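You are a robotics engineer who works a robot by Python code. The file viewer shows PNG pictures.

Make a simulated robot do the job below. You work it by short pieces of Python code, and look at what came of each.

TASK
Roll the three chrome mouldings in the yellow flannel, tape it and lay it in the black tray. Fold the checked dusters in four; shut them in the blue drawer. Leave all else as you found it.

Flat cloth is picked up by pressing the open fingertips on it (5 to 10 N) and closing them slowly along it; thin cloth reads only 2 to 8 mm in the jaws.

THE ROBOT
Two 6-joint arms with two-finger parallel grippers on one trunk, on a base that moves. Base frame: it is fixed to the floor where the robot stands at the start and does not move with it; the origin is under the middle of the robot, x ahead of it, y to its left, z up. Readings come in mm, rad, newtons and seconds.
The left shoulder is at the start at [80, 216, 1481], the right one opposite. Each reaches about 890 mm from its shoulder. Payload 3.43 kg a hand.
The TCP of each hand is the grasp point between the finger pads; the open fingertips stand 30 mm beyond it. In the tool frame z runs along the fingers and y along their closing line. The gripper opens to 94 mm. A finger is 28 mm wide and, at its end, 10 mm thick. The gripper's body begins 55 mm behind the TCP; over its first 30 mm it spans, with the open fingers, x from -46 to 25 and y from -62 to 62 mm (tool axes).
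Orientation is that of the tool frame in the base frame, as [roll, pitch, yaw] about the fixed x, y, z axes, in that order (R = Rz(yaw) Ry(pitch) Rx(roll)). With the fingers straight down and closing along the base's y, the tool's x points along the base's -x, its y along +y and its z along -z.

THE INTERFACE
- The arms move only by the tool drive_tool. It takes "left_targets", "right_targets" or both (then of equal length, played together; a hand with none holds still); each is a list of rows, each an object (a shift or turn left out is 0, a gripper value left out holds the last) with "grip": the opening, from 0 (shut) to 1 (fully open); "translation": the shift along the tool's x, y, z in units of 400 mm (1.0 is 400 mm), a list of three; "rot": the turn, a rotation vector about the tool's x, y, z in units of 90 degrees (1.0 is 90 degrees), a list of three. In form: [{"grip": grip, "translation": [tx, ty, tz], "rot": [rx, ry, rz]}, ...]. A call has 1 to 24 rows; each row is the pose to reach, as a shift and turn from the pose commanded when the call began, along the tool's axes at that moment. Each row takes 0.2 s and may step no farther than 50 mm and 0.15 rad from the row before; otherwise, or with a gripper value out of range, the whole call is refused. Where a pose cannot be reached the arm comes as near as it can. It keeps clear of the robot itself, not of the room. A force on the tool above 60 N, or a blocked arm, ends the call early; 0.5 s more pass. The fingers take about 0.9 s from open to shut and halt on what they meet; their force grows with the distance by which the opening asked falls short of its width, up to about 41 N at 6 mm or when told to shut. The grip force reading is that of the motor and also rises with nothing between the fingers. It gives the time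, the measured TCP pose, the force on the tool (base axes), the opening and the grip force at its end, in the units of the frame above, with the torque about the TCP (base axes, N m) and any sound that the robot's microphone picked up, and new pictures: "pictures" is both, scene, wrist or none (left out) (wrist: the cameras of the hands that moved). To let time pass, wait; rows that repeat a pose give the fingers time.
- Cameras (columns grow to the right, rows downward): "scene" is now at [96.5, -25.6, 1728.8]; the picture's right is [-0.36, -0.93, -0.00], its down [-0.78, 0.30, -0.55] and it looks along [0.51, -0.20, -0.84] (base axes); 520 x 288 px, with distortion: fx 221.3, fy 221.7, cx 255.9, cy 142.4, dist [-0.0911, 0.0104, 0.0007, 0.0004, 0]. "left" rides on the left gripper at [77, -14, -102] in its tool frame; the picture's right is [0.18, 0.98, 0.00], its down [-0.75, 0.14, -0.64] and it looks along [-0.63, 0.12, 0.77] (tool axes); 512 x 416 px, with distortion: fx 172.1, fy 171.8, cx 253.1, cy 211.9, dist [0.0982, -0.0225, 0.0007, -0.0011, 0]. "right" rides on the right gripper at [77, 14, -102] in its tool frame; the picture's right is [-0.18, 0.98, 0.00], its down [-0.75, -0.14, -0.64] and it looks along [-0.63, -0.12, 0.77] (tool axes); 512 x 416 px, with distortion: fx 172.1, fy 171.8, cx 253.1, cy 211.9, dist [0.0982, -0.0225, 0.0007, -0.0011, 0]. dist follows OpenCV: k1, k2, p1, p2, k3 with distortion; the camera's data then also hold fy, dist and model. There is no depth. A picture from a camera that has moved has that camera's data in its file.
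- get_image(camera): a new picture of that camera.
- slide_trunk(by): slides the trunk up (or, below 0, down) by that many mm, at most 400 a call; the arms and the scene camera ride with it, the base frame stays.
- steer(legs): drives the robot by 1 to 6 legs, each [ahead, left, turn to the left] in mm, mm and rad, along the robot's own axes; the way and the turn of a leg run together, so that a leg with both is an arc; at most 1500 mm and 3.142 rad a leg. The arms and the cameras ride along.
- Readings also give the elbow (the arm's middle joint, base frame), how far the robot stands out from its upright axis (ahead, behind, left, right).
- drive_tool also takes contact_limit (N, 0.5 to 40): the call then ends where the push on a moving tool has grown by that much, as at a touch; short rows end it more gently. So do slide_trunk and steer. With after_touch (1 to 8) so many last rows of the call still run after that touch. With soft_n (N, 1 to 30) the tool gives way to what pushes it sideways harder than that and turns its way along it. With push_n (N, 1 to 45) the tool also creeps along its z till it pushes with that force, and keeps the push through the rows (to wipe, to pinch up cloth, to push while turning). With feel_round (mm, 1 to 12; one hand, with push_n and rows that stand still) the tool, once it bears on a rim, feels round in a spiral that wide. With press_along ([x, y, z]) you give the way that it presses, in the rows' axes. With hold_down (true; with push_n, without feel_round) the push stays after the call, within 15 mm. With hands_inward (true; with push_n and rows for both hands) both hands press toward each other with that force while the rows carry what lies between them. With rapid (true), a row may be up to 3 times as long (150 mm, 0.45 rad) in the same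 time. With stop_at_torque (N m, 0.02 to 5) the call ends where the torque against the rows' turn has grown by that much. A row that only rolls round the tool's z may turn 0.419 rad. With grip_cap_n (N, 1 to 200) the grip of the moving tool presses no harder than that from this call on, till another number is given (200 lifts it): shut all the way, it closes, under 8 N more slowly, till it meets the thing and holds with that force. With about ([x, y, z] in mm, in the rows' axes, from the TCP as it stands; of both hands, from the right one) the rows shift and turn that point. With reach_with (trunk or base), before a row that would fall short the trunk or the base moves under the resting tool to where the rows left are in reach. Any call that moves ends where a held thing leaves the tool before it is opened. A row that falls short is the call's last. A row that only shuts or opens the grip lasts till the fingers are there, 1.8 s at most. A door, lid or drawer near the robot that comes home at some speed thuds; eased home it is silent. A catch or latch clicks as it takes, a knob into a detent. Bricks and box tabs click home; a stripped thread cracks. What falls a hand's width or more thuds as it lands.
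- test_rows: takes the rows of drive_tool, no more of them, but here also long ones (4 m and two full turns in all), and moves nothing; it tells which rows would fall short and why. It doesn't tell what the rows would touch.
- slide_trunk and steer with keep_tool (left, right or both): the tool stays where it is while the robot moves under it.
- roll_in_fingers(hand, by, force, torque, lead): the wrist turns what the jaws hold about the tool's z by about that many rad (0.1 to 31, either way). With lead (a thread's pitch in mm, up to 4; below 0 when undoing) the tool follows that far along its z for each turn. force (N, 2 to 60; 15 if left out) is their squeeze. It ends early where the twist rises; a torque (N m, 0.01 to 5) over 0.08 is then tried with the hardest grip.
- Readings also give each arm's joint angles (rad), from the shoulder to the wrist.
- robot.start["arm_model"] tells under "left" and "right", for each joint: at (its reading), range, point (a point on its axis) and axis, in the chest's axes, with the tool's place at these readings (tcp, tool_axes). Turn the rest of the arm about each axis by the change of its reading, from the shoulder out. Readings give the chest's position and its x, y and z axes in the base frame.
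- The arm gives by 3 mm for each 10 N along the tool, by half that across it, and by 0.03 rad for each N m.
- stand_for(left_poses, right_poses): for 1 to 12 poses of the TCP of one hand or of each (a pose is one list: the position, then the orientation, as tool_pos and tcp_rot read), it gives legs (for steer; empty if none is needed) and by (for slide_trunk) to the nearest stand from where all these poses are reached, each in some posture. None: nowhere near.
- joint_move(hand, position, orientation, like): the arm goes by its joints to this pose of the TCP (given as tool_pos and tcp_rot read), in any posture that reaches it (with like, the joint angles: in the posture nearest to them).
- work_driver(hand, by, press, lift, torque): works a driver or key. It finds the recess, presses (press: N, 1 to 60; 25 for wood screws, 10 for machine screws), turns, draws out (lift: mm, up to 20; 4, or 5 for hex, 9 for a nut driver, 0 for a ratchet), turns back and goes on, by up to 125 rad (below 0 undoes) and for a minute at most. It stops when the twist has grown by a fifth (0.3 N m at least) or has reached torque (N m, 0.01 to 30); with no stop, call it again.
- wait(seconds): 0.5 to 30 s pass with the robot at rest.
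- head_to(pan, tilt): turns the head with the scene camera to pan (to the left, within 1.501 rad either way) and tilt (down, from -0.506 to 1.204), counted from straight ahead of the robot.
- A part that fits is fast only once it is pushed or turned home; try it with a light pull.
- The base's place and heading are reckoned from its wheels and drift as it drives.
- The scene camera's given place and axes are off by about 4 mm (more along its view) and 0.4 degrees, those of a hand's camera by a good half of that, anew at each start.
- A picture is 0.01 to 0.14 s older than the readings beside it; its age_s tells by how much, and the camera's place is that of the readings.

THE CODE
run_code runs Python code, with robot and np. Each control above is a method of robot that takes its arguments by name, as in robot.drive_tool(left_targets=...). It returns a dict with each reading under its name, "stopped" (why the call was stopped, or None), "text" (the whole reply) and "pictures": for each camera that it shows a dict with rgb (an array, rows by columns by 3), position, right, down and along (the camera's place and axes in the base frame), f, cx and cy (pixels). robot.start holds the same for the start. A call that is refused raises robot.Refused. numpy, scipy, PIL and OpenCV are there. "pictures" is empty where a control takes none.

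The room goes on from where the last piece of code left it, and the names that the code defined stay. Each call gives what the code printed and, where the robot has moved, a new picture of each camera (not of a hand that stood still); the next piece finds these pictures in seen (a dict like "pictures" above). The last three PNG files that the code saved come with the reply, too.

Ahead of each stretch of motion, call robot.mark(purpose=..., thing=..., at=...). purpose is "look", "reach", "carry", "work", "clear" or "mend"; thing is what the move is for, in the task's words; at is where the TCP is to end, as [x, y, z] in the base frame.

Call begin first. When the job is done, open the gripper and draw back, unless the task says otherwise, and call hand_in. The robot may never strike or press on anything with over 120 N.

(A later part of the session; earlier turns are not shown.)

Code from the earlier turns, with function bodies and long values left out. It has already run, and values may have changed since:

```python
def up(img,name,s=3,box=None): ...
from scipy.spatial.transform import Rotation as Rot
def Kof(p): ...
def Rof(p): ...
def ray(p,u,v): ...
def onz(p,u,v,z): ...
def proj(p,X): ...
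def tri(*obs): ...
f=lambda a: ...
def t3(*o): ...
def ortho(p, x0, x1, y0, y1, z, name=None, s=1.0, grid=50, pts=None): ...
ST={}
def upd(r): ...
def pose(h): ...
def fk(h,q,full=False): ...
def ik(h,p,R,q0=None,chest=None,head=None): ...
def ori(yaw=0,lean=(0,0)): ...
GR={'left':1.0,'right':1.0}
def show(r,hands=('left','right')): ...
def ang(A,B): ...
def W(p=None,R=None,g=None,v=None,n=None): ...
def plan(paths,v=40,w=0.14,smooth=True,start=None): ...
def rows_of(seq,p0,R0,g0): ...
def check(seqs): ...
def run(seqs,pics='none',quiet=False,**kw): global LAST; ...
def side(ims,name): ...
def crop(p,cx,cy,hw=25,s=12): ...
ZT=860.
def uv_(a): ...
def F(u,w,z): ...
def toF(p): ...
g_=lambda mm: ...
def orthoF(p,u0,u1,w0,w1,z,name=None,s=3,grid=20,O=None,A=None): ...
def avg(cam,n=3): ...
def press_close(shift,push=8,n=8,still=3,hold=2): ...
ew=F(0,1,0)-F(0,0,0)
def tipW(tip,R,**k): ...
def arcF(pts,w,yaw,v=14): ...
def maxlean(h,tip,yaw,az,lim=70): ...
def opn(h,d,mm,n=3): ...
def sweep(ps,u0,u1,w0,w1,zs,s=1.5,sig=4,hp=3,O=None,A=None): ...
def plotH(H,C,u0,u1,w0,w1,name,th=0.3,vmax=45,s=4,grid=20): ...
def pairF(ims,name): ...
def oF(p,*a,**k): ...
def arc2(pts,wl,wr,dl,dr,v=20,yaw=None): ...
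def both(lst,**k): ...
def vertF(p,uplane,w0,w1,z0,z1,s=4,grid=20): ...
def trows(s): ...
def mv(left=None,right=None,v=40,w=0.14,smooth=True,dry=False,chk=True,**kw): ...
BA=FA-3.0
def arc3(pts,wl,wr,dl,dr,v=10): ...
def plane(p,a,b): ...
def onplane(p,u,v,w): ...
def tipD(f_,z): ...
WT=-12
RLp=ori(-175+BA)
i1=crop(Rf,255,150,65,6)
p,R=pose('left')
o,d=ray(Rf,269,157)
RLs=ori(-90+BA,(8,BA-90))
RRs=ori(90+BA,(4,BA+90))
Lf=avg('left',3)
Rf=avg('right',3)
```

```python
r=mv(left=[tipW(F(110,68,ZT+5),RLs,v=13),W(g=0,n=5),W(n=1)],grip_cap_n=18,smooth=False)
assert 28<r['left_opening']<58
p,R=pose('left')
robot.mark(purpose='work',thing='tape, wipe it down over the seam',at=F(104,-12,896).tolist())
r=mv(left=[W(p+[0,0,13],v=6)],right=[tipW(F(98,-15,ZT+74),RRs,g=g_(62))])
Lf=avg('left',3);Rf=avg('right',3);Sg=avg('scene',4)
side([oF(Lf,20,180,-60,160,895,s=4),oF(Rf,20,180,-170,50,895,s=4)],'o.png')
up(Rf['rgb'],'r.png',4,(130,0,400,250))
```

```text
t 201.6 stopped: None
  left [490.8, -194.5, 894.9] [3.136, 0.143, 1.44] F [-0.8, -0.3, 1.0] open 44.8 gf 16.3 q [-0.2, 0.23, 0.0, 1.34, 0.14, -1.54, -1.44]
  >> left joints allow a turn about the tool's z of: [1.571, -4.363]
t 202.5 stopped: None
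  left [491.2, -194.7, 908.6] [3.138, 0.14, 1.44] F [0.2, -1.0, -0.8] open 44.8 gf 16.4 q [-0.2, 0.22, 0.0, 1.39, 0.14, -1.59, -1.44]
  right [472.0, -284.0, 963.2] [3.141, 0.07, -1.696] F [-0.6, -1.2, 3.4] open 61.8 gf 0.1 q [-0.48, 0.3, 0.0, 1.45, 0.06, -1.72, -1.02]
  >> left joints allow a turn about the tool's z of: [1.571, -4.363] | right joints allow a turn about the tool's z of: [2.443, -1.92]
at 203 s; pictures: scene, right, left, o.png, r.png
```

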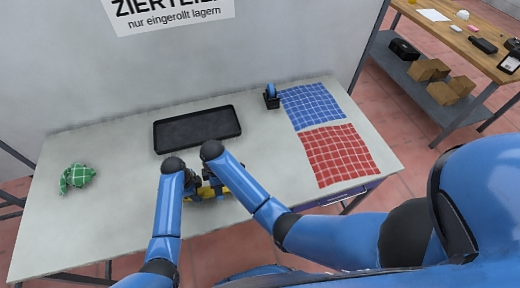

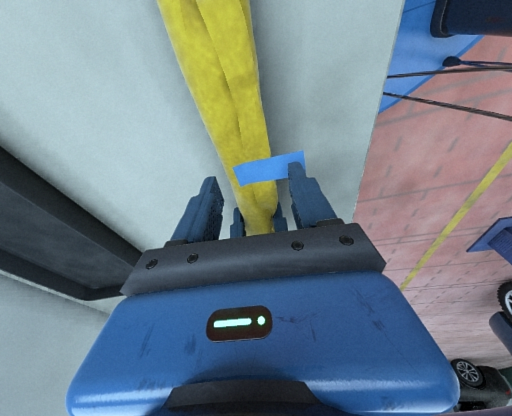

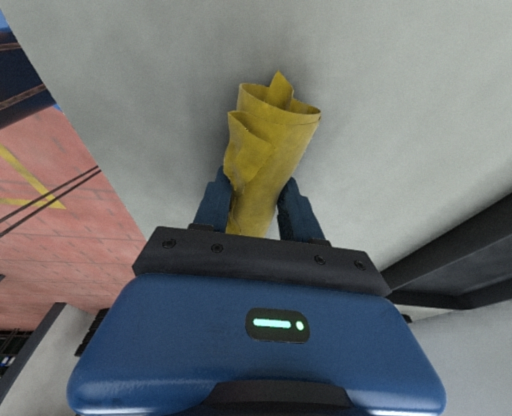

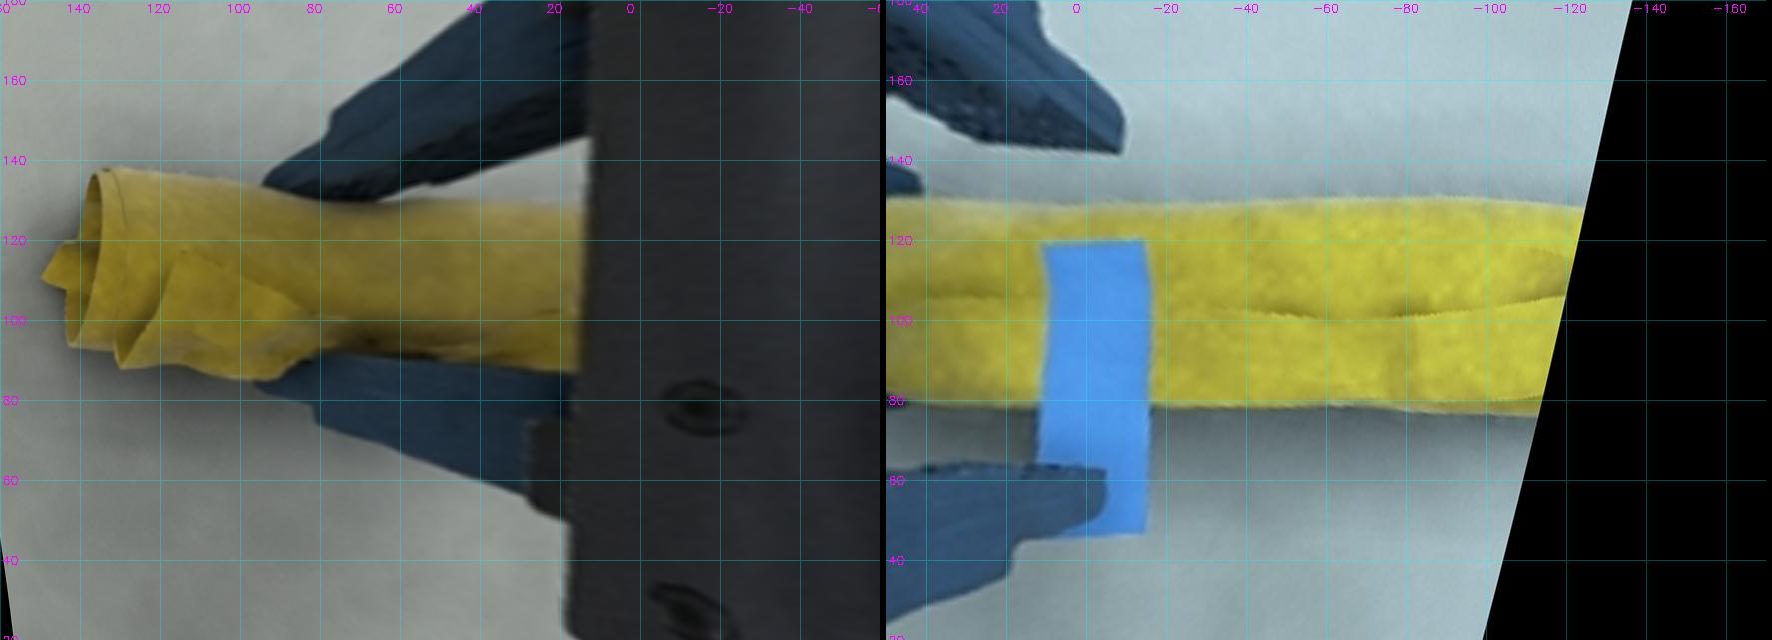

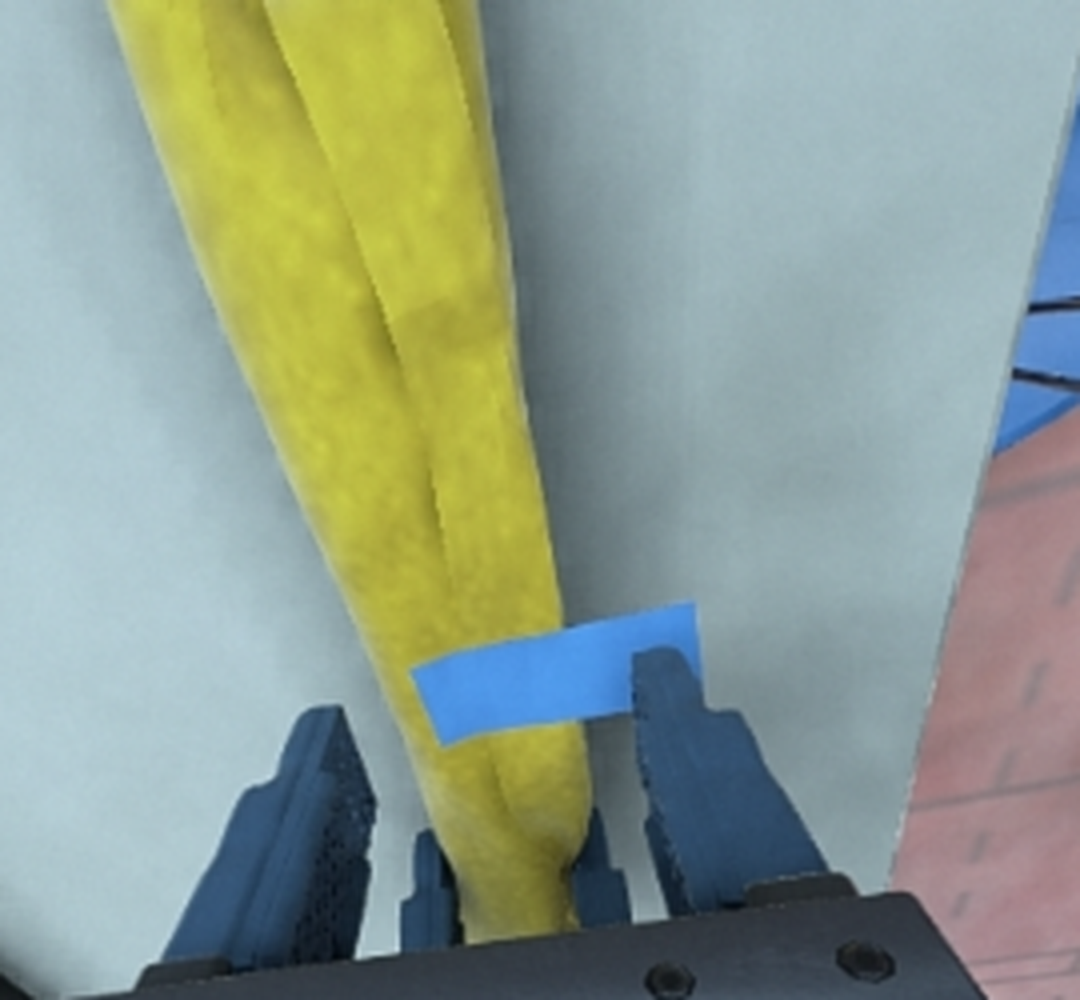

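```python
pr=avg('right',4); pl=avg('left',4); ps=avg('scene',4)
from PIL import Image
for n,p in (('r',pr),('l',pl),('s',ps)):
    im=Image.fromarray(np.clip(p['rgb'],0,255).astype(np.uint8)); im=im.resize((im.width*2,im.height*2),Image.LANCZOS); im.save(f'cur_{n}.png')
print(pose('left')[0],pose('right')[0]); print(toF(pose('right')[0]), toF(pose('left')[0]))
print(np.round(RRs,3)); print(np.round(RLs,3))
```

```text
[ 491.2 -194.7  908.6] [ 472.  -284.   963.2]
[ 97.6 -17.7 963.2] [110.1  72.8 908.6]
[[-0.127 -0.992  0.009]
 [-0.989  0.127  0.069]
 [-0.07   0.    -0.998]]
[[ 0.126  0.992 -0.018]
 [ 0.982 -0.127 -0.138]
 [-0.139  0.    -0.99 ]]
at 204 s; pictures: cur_r.png, cur_l.png, cur_s.png
```

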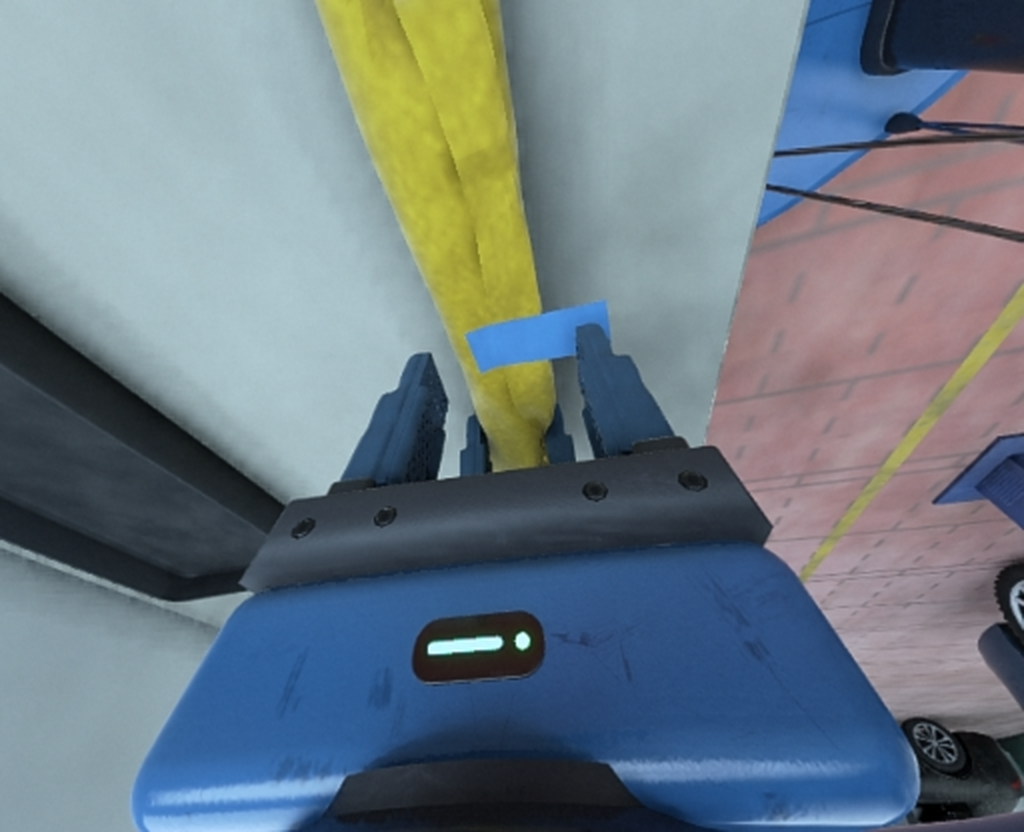

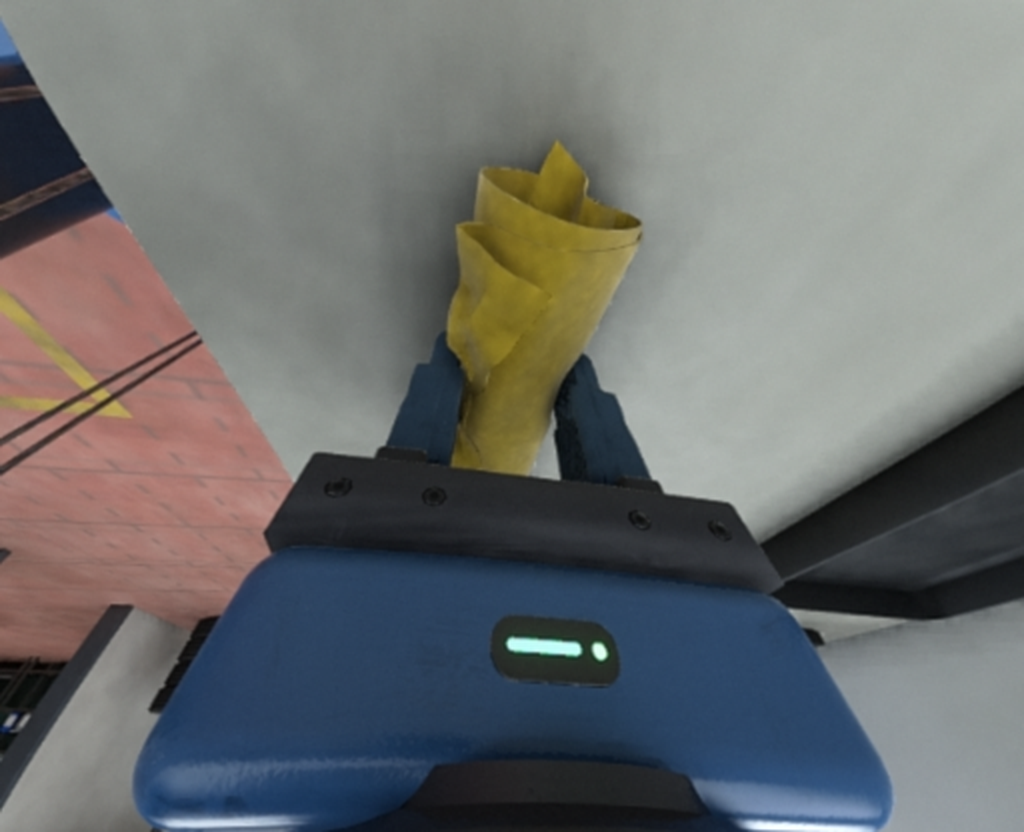

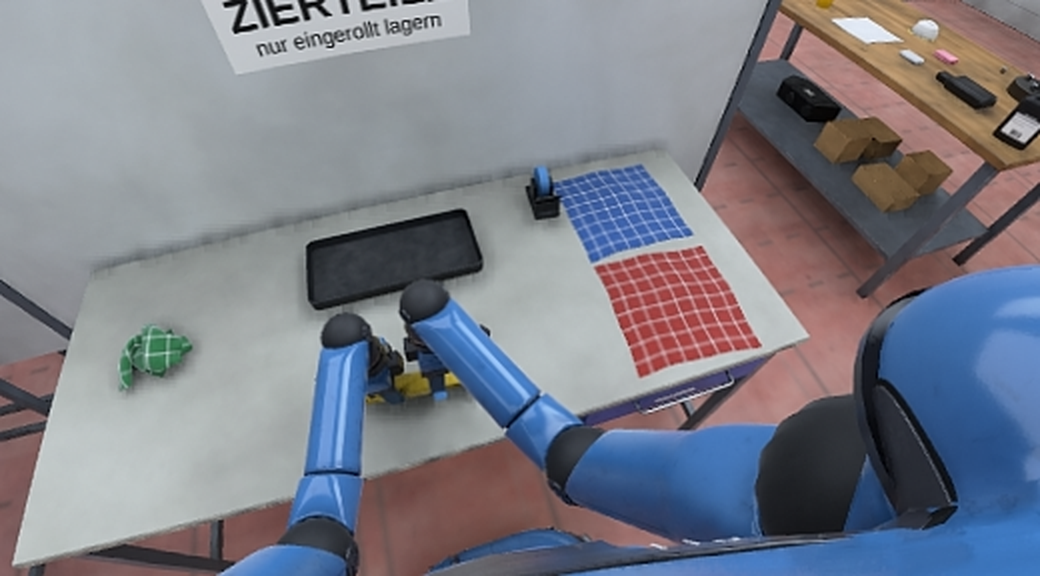

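```python
RR8=ori(90+BA,(8,90+BA))
print(np.round(RR8,3))
robot.mark(purpose='work',thing='tape on the flannel roll',at=[float(x) for x in F(103,-8,ZT+40)])
path=[tipW(F(102,-9,ZT+52),RR8,g=g_(64),v=15),tipW(F(103,-8,ZT+30),RR8,v=8),tipW(F(103,-8,ZT+12),RR8,v=8)]
print(mv(right=path,dry=True))
```

```text
[[-0.126 -0.992  0.018]
 [-0.982  0.127  0.138]
 [-0.139 -0.    -0.99 ]]
every row is in reach
check right 8 rows; bad [] max joint step 0.05 end q [-0.45, 0.31, 0.0, 1.25, 0.12, -1.49, -1.06]
True
at 204 s; pictures: scene
```

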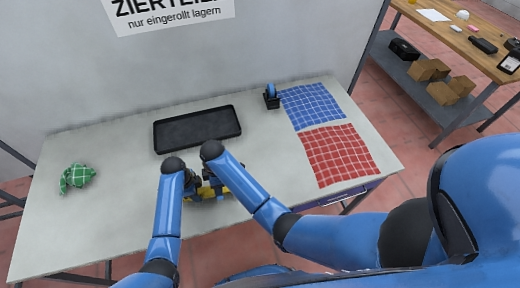

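```python
r=mv(right=path,contact_limit=12)
pr=avg('right',3); ps=avg('scene',3)
up(pr['rgb'],'a.png',5,(180,110,350,260)); up(ps['rgb'],'b.png',8,(160,160,260,220))
```

```text
t 206.6 stopped: None
  right [478.5, -278.3, 901.6] [3.138, 0.134, -1.698] F [-0.4, -2.3, 4.9] open 65.0 gf 0.1 q [-0.46, 0.32, 0.0, 1.24, 0.12, -1.49, -1.05]
  >> right joints allow a turn about the tool's z of: [4.014, -1.92]
at 207 s; pictures: scene, right, a.png, b.png
```

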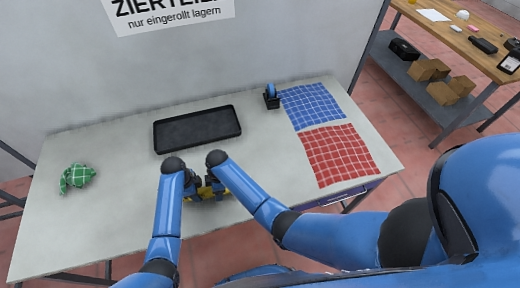

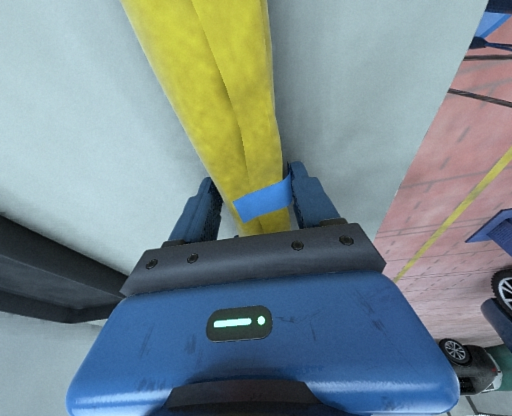

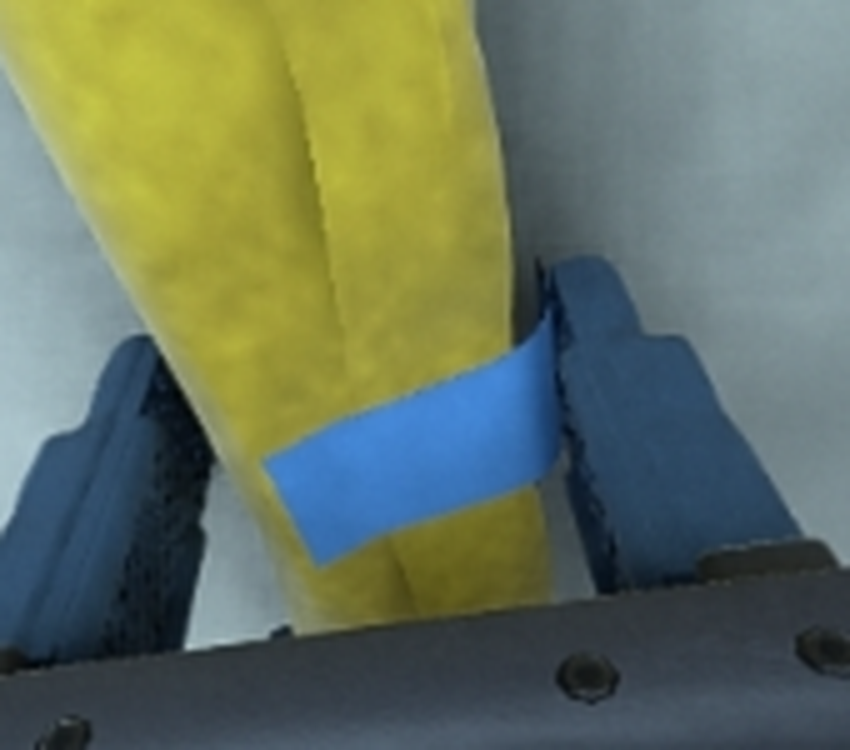

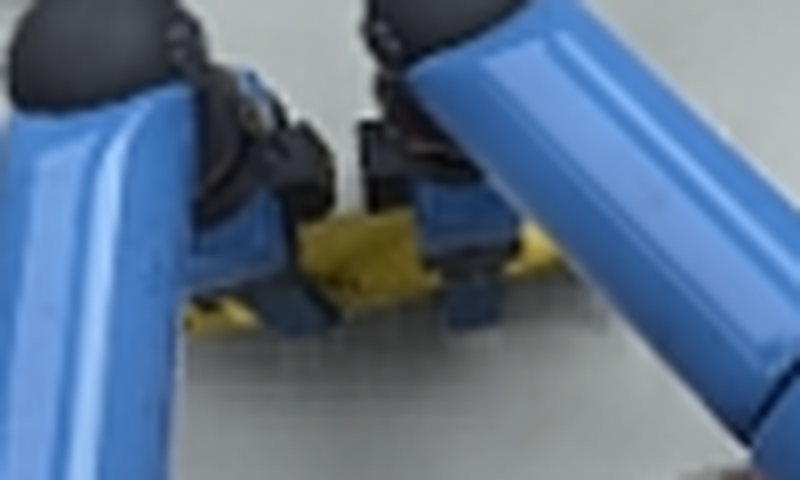

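```python
path=[tipW(F(104,-8,ZT+7),RR8,v=8),W(g=0,n=6),W(n=3)]
r=mv(right=path,grip_cap_n=18,smooth=False)
print(ST['left_opening'],ST['left_contact_force'])
pr=avg('right',3); ps=avg('scene',3); pl=avg('left',3)
up(pr['rgb'],'a.png',5,(180,110,350,260)); up(ps['rgb'],'b.png',8,(160,160,260,220)); up(pl['rgb'],'c.png',4,(180,50,350,260))
```

```text
t 209.8 stopped: stopped in row 3 (right hand): the held thing left the tool; the commanded pose is now the measured one
  right [478.9, -279.1, 899.0] [-3.133, 0.145, -1.703] F [-1.3, -2.5, 6.1] open 41.9 gf 3.2 q [-0.45, 0.31, 0.0, 1.24, 0.12, -1.47, -1.05]
  >> right joints allow a turn about the tool's z of: [4.014, -1.92] | stopped in row 3 (right hand): the held thing left the tool; the commanded pose is now the measured one
33.9 [-1.8, 0.7, 0.8]
at 210 s; pictures: scene, right, left, a.png, b.png, c.png
```

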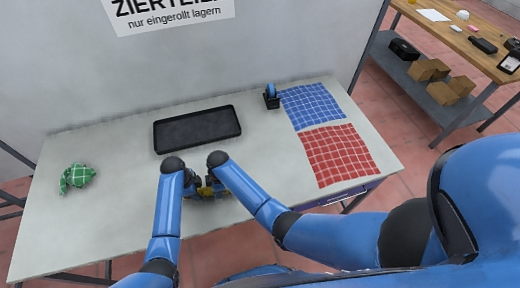

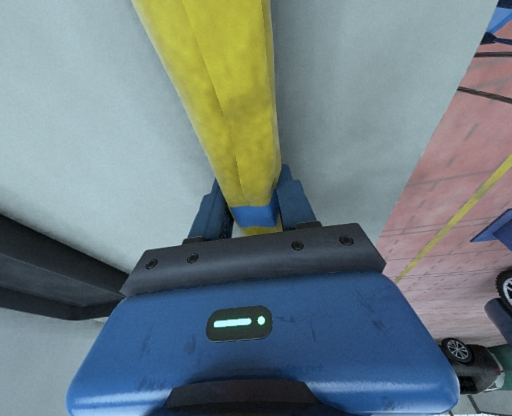

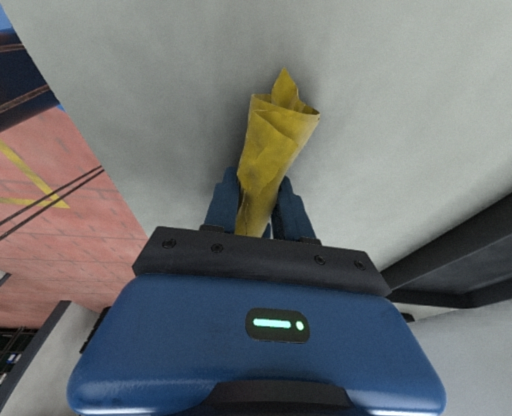

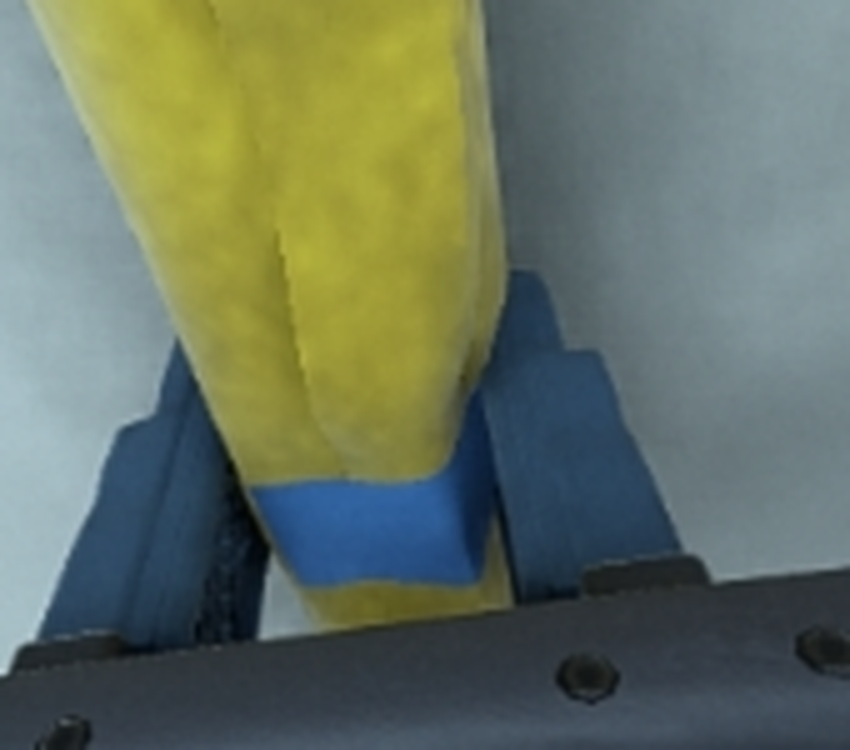

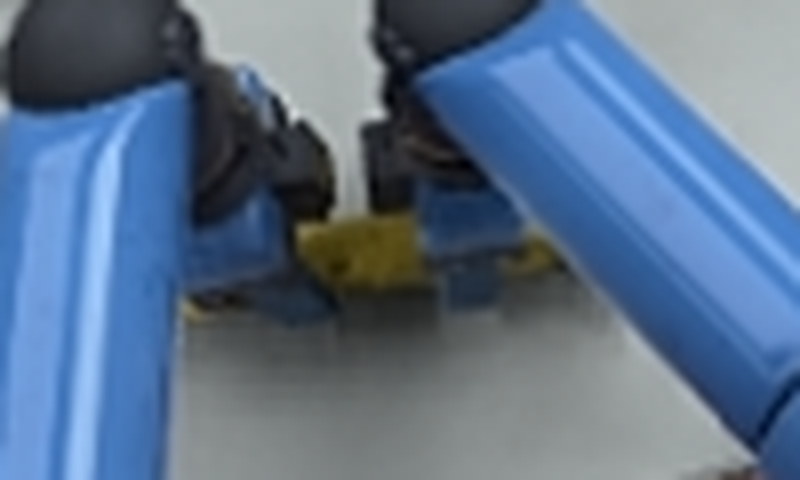

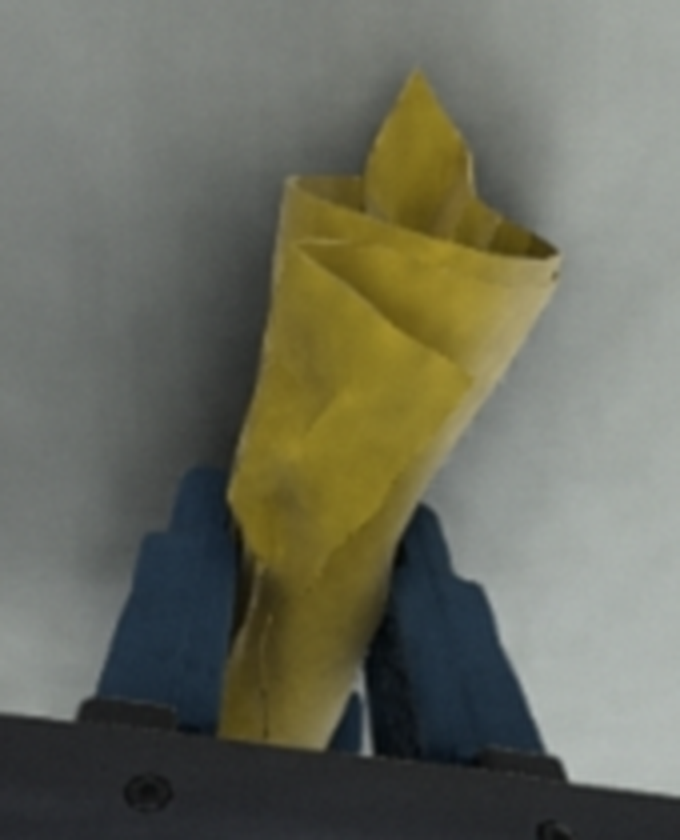

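```python
GR['right']=g_(41)
r=mv(right=[W(g=0,n=5),W(n=3)],grip_cap_n=18,smooth=False)
print(ST['left_opening'],ST['left_grasp_force'],ST['left_contact_force'])
pr=avg('right',3); ps=avg('scene',3); pl=avg('left',3)
up(pr['rgb'],'a.png',5,(180,110,350,260)); up(ps['rgb'],'b.png',8,(160,160,260,220)); up(pl['rgb'],'c.png',4,(180,50,350,260))
```

```text
t 212.2 stopped: None
  right [479.4, -279.2, 898.4] [-3.136, 0.141, -1.704] F [-1.0, -2.4, 3.4] open 31.7 gf 15.3 q [-0.45, 0.31, 0.0, 1.23, 0.12, -1.47, -1.05]
  >> right joints allow a turn about the tool's z of: [4.014, -1.92]
28.8 15.2 [-1.0, 0.0, 0.1]
at 212 s; pictures: scene, right, left, a.png, b.png, c.png
```

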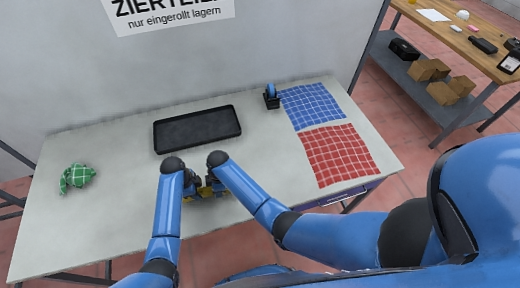

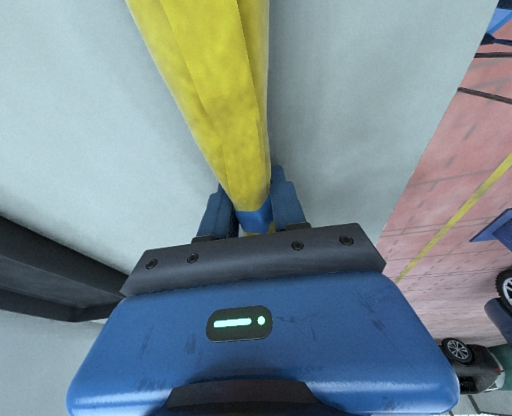

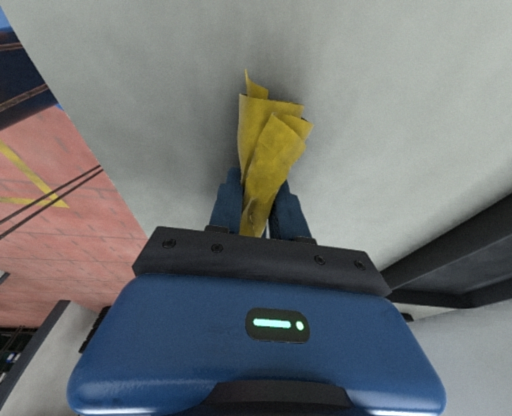

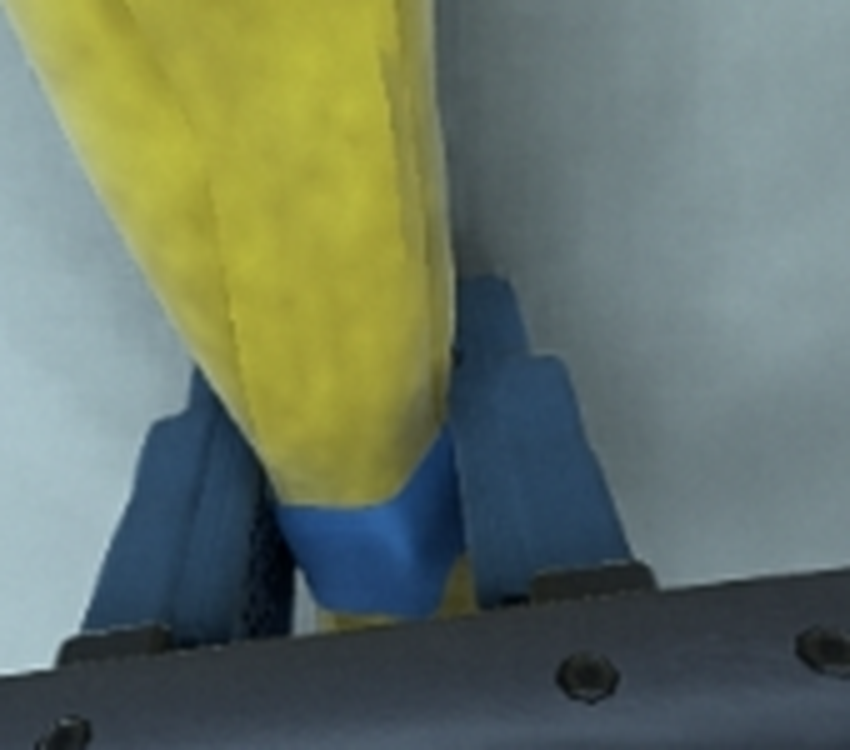

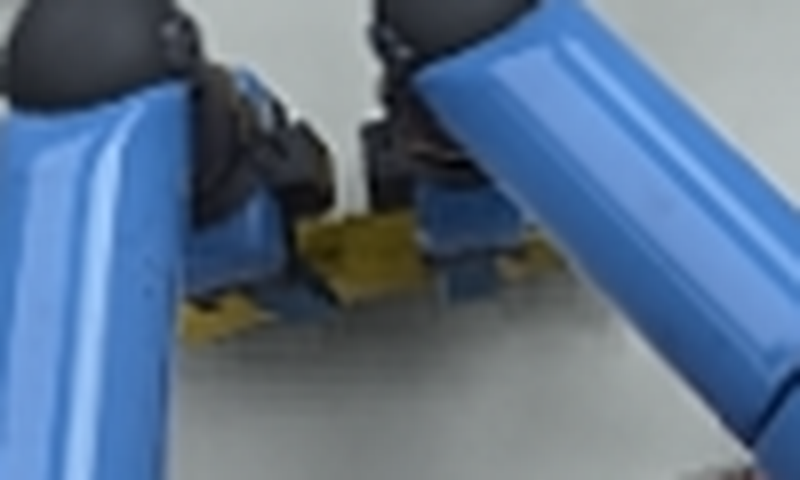

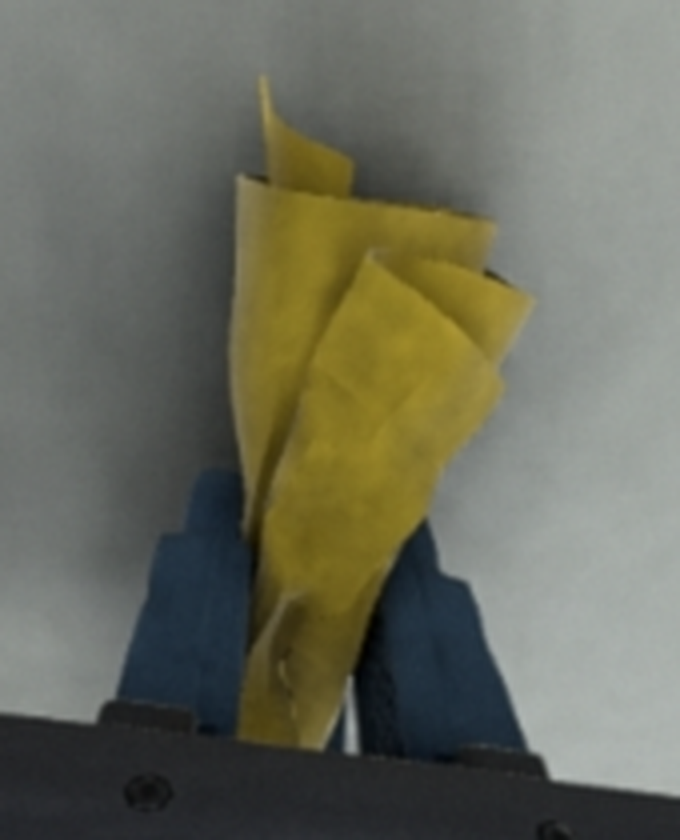

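```python
ps=avg('scene',6)
ortho(ps,650,1060,-560,40,ZT+30,'a.png',2,50)
up(ps['rgb'],'b.png',8,(140,90,260,170))
print({k:v for k,v in ST.items() if k not in ('text','pictures')})
```

```text
{'stopped': None, 'time': 212.2, 'left_tool_pos': [490.7, -194.8, 909.5], 'left_tcp_rot': [3.14, 0.148, 1.435], 'left_contact_force': [-1.0, 0.0, 0.1], 'left_wrist_torque': [0.18, 0.0, -0.2], 'left_opening': 28.8, 'left_grasp_force': 15.2, 'left_joint angles': [-0.197, 0.225, 0.0, 1.389, 0.147, -1.595, -1.445], 'left_elbow': [186.0, -84.0, 1136.0], 'right_tool_pos': [479.4, -279.2, 898.4], 'right_tcp_rot': [-3.136, 0.141, -1.704], 'right_contact_force': [-1.0, -2.4, 3.4], 'right_wrist_torque': [0.15, -0.3, -0.01], 'right_opening': 31.7, 'right_grasp_force': 15.3, 'right_joint angles': [-0.452, 0.312, 0.0, 1.232, 0.12, -1.47, -1.052], 'right_elbow': [182.0, -429.0, 1147.0], 'trunk travel left (down, up)': [-812.0, 28.0], 'robot x, y, heading': [-23.8, -265.8, -0.062], 'stands out': [560.0, 390.0, 380.0, 380.0], 'chest position': [-20.0, -264.7, 1480.5], 'chest axes': [[0.9982, -0.0602, -0.0003], [0.0602, 0.9982, 0.0], [0.0003, 0.0, 1.0]], 'head pan, tilt': [-0.3, 0.951], 'arm_model': {'left': {'at': [-0.51679, 0.44768, 0.0, 1.56137, 0.0, -2.00992, 0.51644], 'range': [[-1.8675, 1.8675], [-1.15192, 2.16421], [0.0, 0.0], [0.03491, 2.56563], [-2.86234, 2.86234], [-2.00713, 2.00713], [-3.00197, 3.00197]], 'point': [[79.7, 215.9, 102.1], [79.7, 215.9, 0.2], [120.7, 192.6, -97.8], [245.2, 121.8, -310.5], [338.9, 68.6, -300.8], [508.8, -28.0, -209.1], [508.8, -28.0, -279.1]], 'axis': [[-0.0002, 0.0002, 1.0], [-0.4941, -0.8694, 0.0], [0.0, 0.0, 0.0], [-0.4941, -0.8694, 0.0], [-0.7871, 0.4473, -0.4246], [-0.4941, -0.8694, 0.0001], [0.0006, -0.0002, 1.0]], 'slides': [False, False, False, False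, False, False, False], 'tcp': [508.7, -28.0, -414.1], 'tool_axes': [[-1.0, 0.0004, 0.0006], [0.0004, 1.0, 0.0002], [-0.0006, 0.0002, -1.0]]}, 'right': {'at': [1.20114, 0.4653, 0.0, 1.31982, -0.00052, -1.78442, -1.20044], 'range': [[-1.8675, 1.8675], [-1.15192, 2.16421], [0.0, 0.0], [0.03491, 2.56563], [-2.86234, 2.86234], [-2.00713, 2.00713], [-3.00197, 3.00197]], 'point': [[79.7, -215.4, 102.1], [79.7, -215.4, 0.3], [97.4, -260.9, -96.9], [150.5, -397.9, -307.0], [189.2, -497.9, -321.5], [265.4, -694.6, -275.5], [265.4, -694.7, -345.5]], 'axis': [[0.0002, -0.0002, -1.0], [-0.9325, -0.3612, -0.0001], [0.0, 0.0, 0.0], [-0.9325, -0.3612, -0.0001], [0.3529, -0.9111, 0.2129], [-0.9325, -0.3611, 0.0004], [0.0, -0.001, -1.0]], 'slides': [False, False, False, False, False, False, False], 'tcp': [265.4, -694.8, -480.5], 'tool_axes': [[-1.0, 0.0008, 0.0], [0.0008, 1.0, -0.001], [0.0, -0.001, -1.0]]}}, "left joints allow a turn about the tool's z of": [1.571, -4.363], "right joints allow a turn about the tool's z of": [4.014, -1.92], 'stopped in row 4 (right hand)': "the force on the tool changed by as much as was asked; the commanded pose now lies on the row's line, as far along as the tool got", 'left_mean force': [-0.8, 0.17, 0.33], 'right_mean force': [-1.09, -2.27, 3.82], 'right hand out of reach, approached as far as the arm can': "row 4 (row 4: the arm would meet the robot's body; short by 7.0 mm and 0.0 rad)", 'stopped in row 3 (right hand)': 'the held thing left the tool; the commanded pose is now the measured one'}
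at 212 s; pictures: a.png, b.png
```

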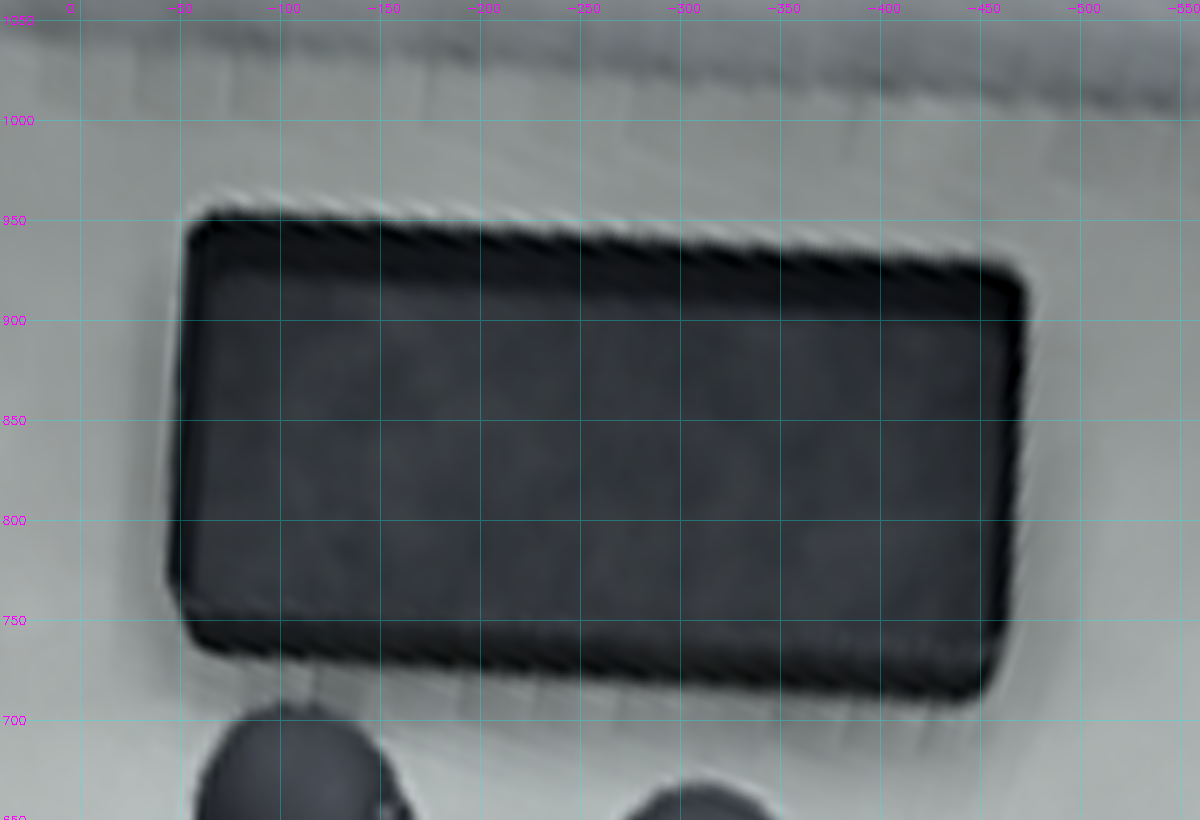

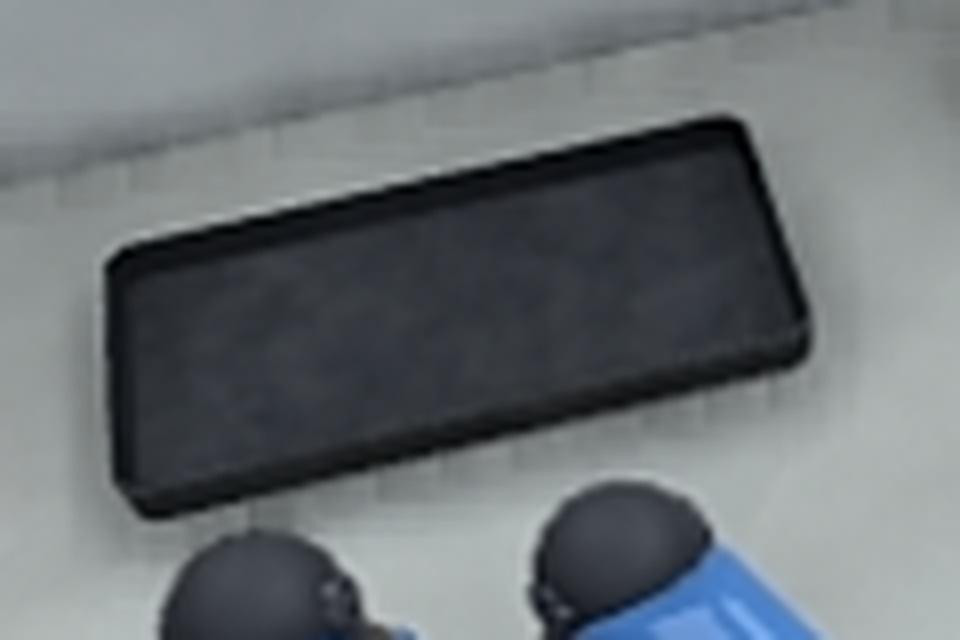

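```python
PL,RL=pose('left');PR,RR=pose('right')
C0=F(105,0,ZT+25)
def rigid(d,lean=0,yaw=0,n=None,v=None):
    ax=np.array([np.sin(np.radians(BA)),-np.cos(np.radians(BA)),0])
    Q=Rot.from_euler('z',yaw,degrees=True).as_matrix()@Rot.from_rotvec(ax*np.radians(lean)).as_matrix()
    return W(C0+d+Q@(PL-C0),Q@RL,n=n,v=v),W(C0+d+Q@(PR-C0),Q@RR,n=n,v=v)
for le in (0,6,10,14):
    a=[rigid(np.array([8,1,45]),0,v=18),rigid(np.array([70,8,95]),le*.5,1.5,v=30),rigid(np.array([170,18,105]),le,3,v=30)]
    print(le); mv(left=[x[0] for x in a],right=[x[1] for x in a],dry=True)
```

```text
0
every row is in reach
check left 10 rows; bad [] max joint step 0.17 end q [-0.1, 0.75, 0.0, 0.86, 0.15, -1.6, -1.49]
check right 10 rows; bad [(9, 2.8)] max joint step 0.46 end q [-0.37, 1.06, 0.0, 0.22, 0.14, -1.21, -1.22]
6
every row is in reach
check left 10 rows; bad [] max joint step 0.12 end q [-0.1, 0.66, 0.0, 1.03, 0.14, -1.57, -1.49]
check right 10 rows; bad [] max joint step 0.22 end q [-0.39, 0.85, 0.0, 0.63, 0.09, -1.33, -1.18]
10
every row is in reach
check left 10 rows; bad [] max joint step 0.11 end q [-0.1, 0.6, 0.0, 1.12, 0.13, -1.54, -1.5]
check right 10 rows; bad [] max joint step 0.16 end q [-0.4, 0.77, 0.0, 0.78, 0.06, -1.33, -1.17]
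14
every row is in reach
check left 10 rows; bad [] max joint step 0.09 end q [-0.1, 0.55, 0.0, 1.2, 0.13, -1.49, -1.5]
check right 10 rows; bad [] max joint step 0.13 end q [-0.41, 0.71, 0.0, 0.88, 0.03, -1.31, -1.16]
at 212 s; pictures: scene
```

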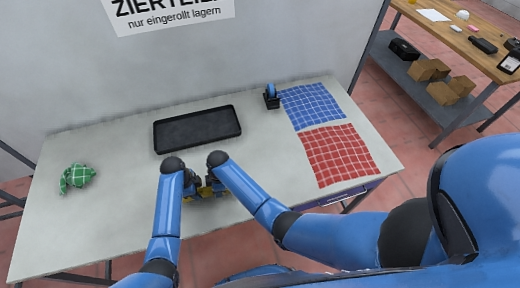

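```python
le=10
a=[rigid(np.array([8,1,45]),0,v=18),rigid(np.array([70,8,95]),le*.5,1.5,v=30),rigid(np.array([170,18,105]),le,3,v=30)]
robot.mark(purpose='carry',thing='taped flannel roll to the black tray',at=[835,-268,905])
r=mv(left=[x[0] for x in a],right=[x[1] for x in a])
pr=avg('right',3); ps=avg('scene',3); pl=avg('left',3)
up(ps['rgb'],'b.png',6,(130,90,280,200))
```

```text
t 215.0 stopped: None
  left [651.9, -176.5, 1014.7] [2.965, 0.143, 1.459] F [-3.4, 0.3, 0.2] open 28.5 gf 16.3 q [-0.1, 0.6, 0.0, 1.13, 0.13, -1.54, -1.5]
  right [647.0, -261.7, 1004.4] [-2.957, 0.145, -1.628] F [0.3, -1.3, 0.4] open 30.7 gf 16.6 q [-0.4, 0.77, 0.0, 0.79, 0.06, -1.33, -1.17]
  >> left joints allow a turn about the tool's z of: [1.396, -2.443] | right joints allow a turn about the tool's z of: [4.189, -1.745]
at 215 s; pictures: scene, right, left, b.png
```

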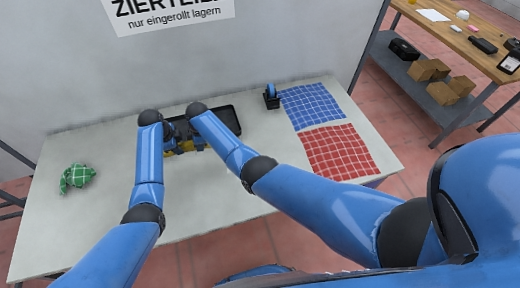

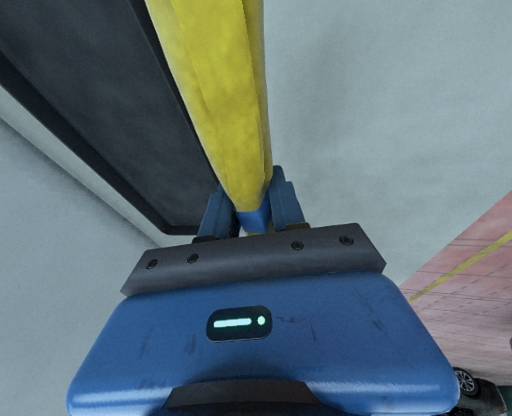

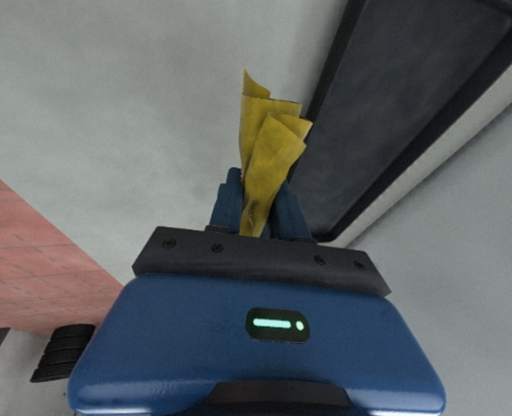

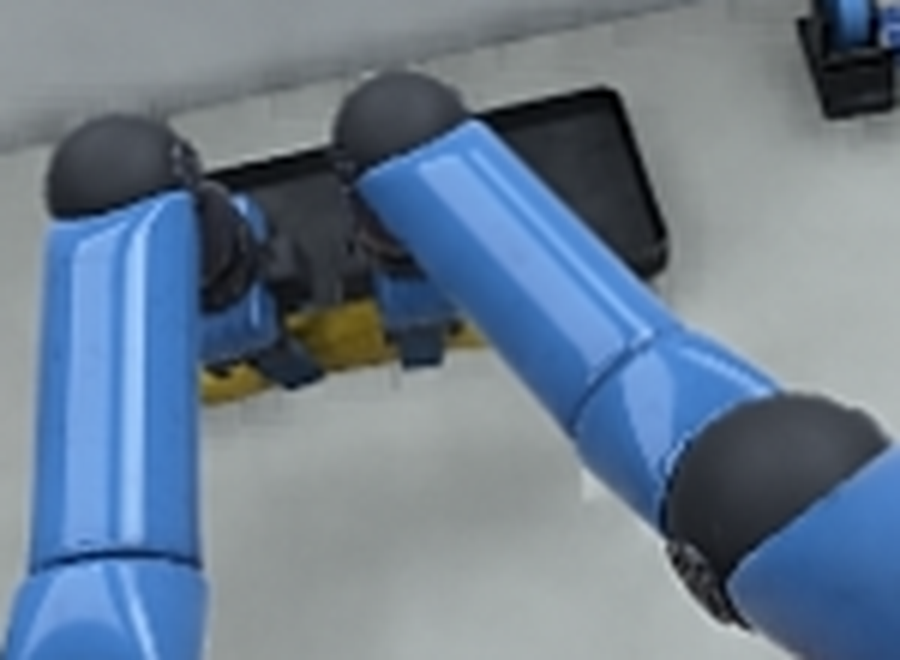

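```python
r=robot.steer(legs=[[185,0,0]]);show(r);print(r['robot x, y, heading'],r['chest position'],r['stands out'])
pr=avg('right',3); ps=avg('scene',3); pl=avg('left',3)
side([ortho(pl,700,1000,-520,0,ZT+30,'_t.jpg',1.5,50)*0+np.array(Image.open('_t.jpg')),ortho(pr,700,1000,-520,0,ZT+30,'_t.jpg',1.5,50)*0+np.array(Image.open('_t.jpg'))],'a.png')
```

```text
t 222.0 stopped: None
  left [842.2, -181.6, 1012.6] [2.967, 0.143, 1.466] F [-2.1, 0.0, -0.9] open 28.5 gf 16.1 q [-0.1, 0.6, 0.0, 1.13, 0.13, -1.54, -1.5]
  right [837.8, -266.9, 1002.0] [-2.962, 0.145, -1.623] F [1.3, -0.7, 1.7] open 30.7 gf 16.2 q [-0.4, 0.77, 0.0, 0.79, 0.06, -1.33, -1.17]
[165.3, -278.4, -0.052] [171.8, -274.6, 1480.4] [710.0, 400.0, 380.0, 380.0]
at 222 s; pictures: scene, right, left, a.png
```

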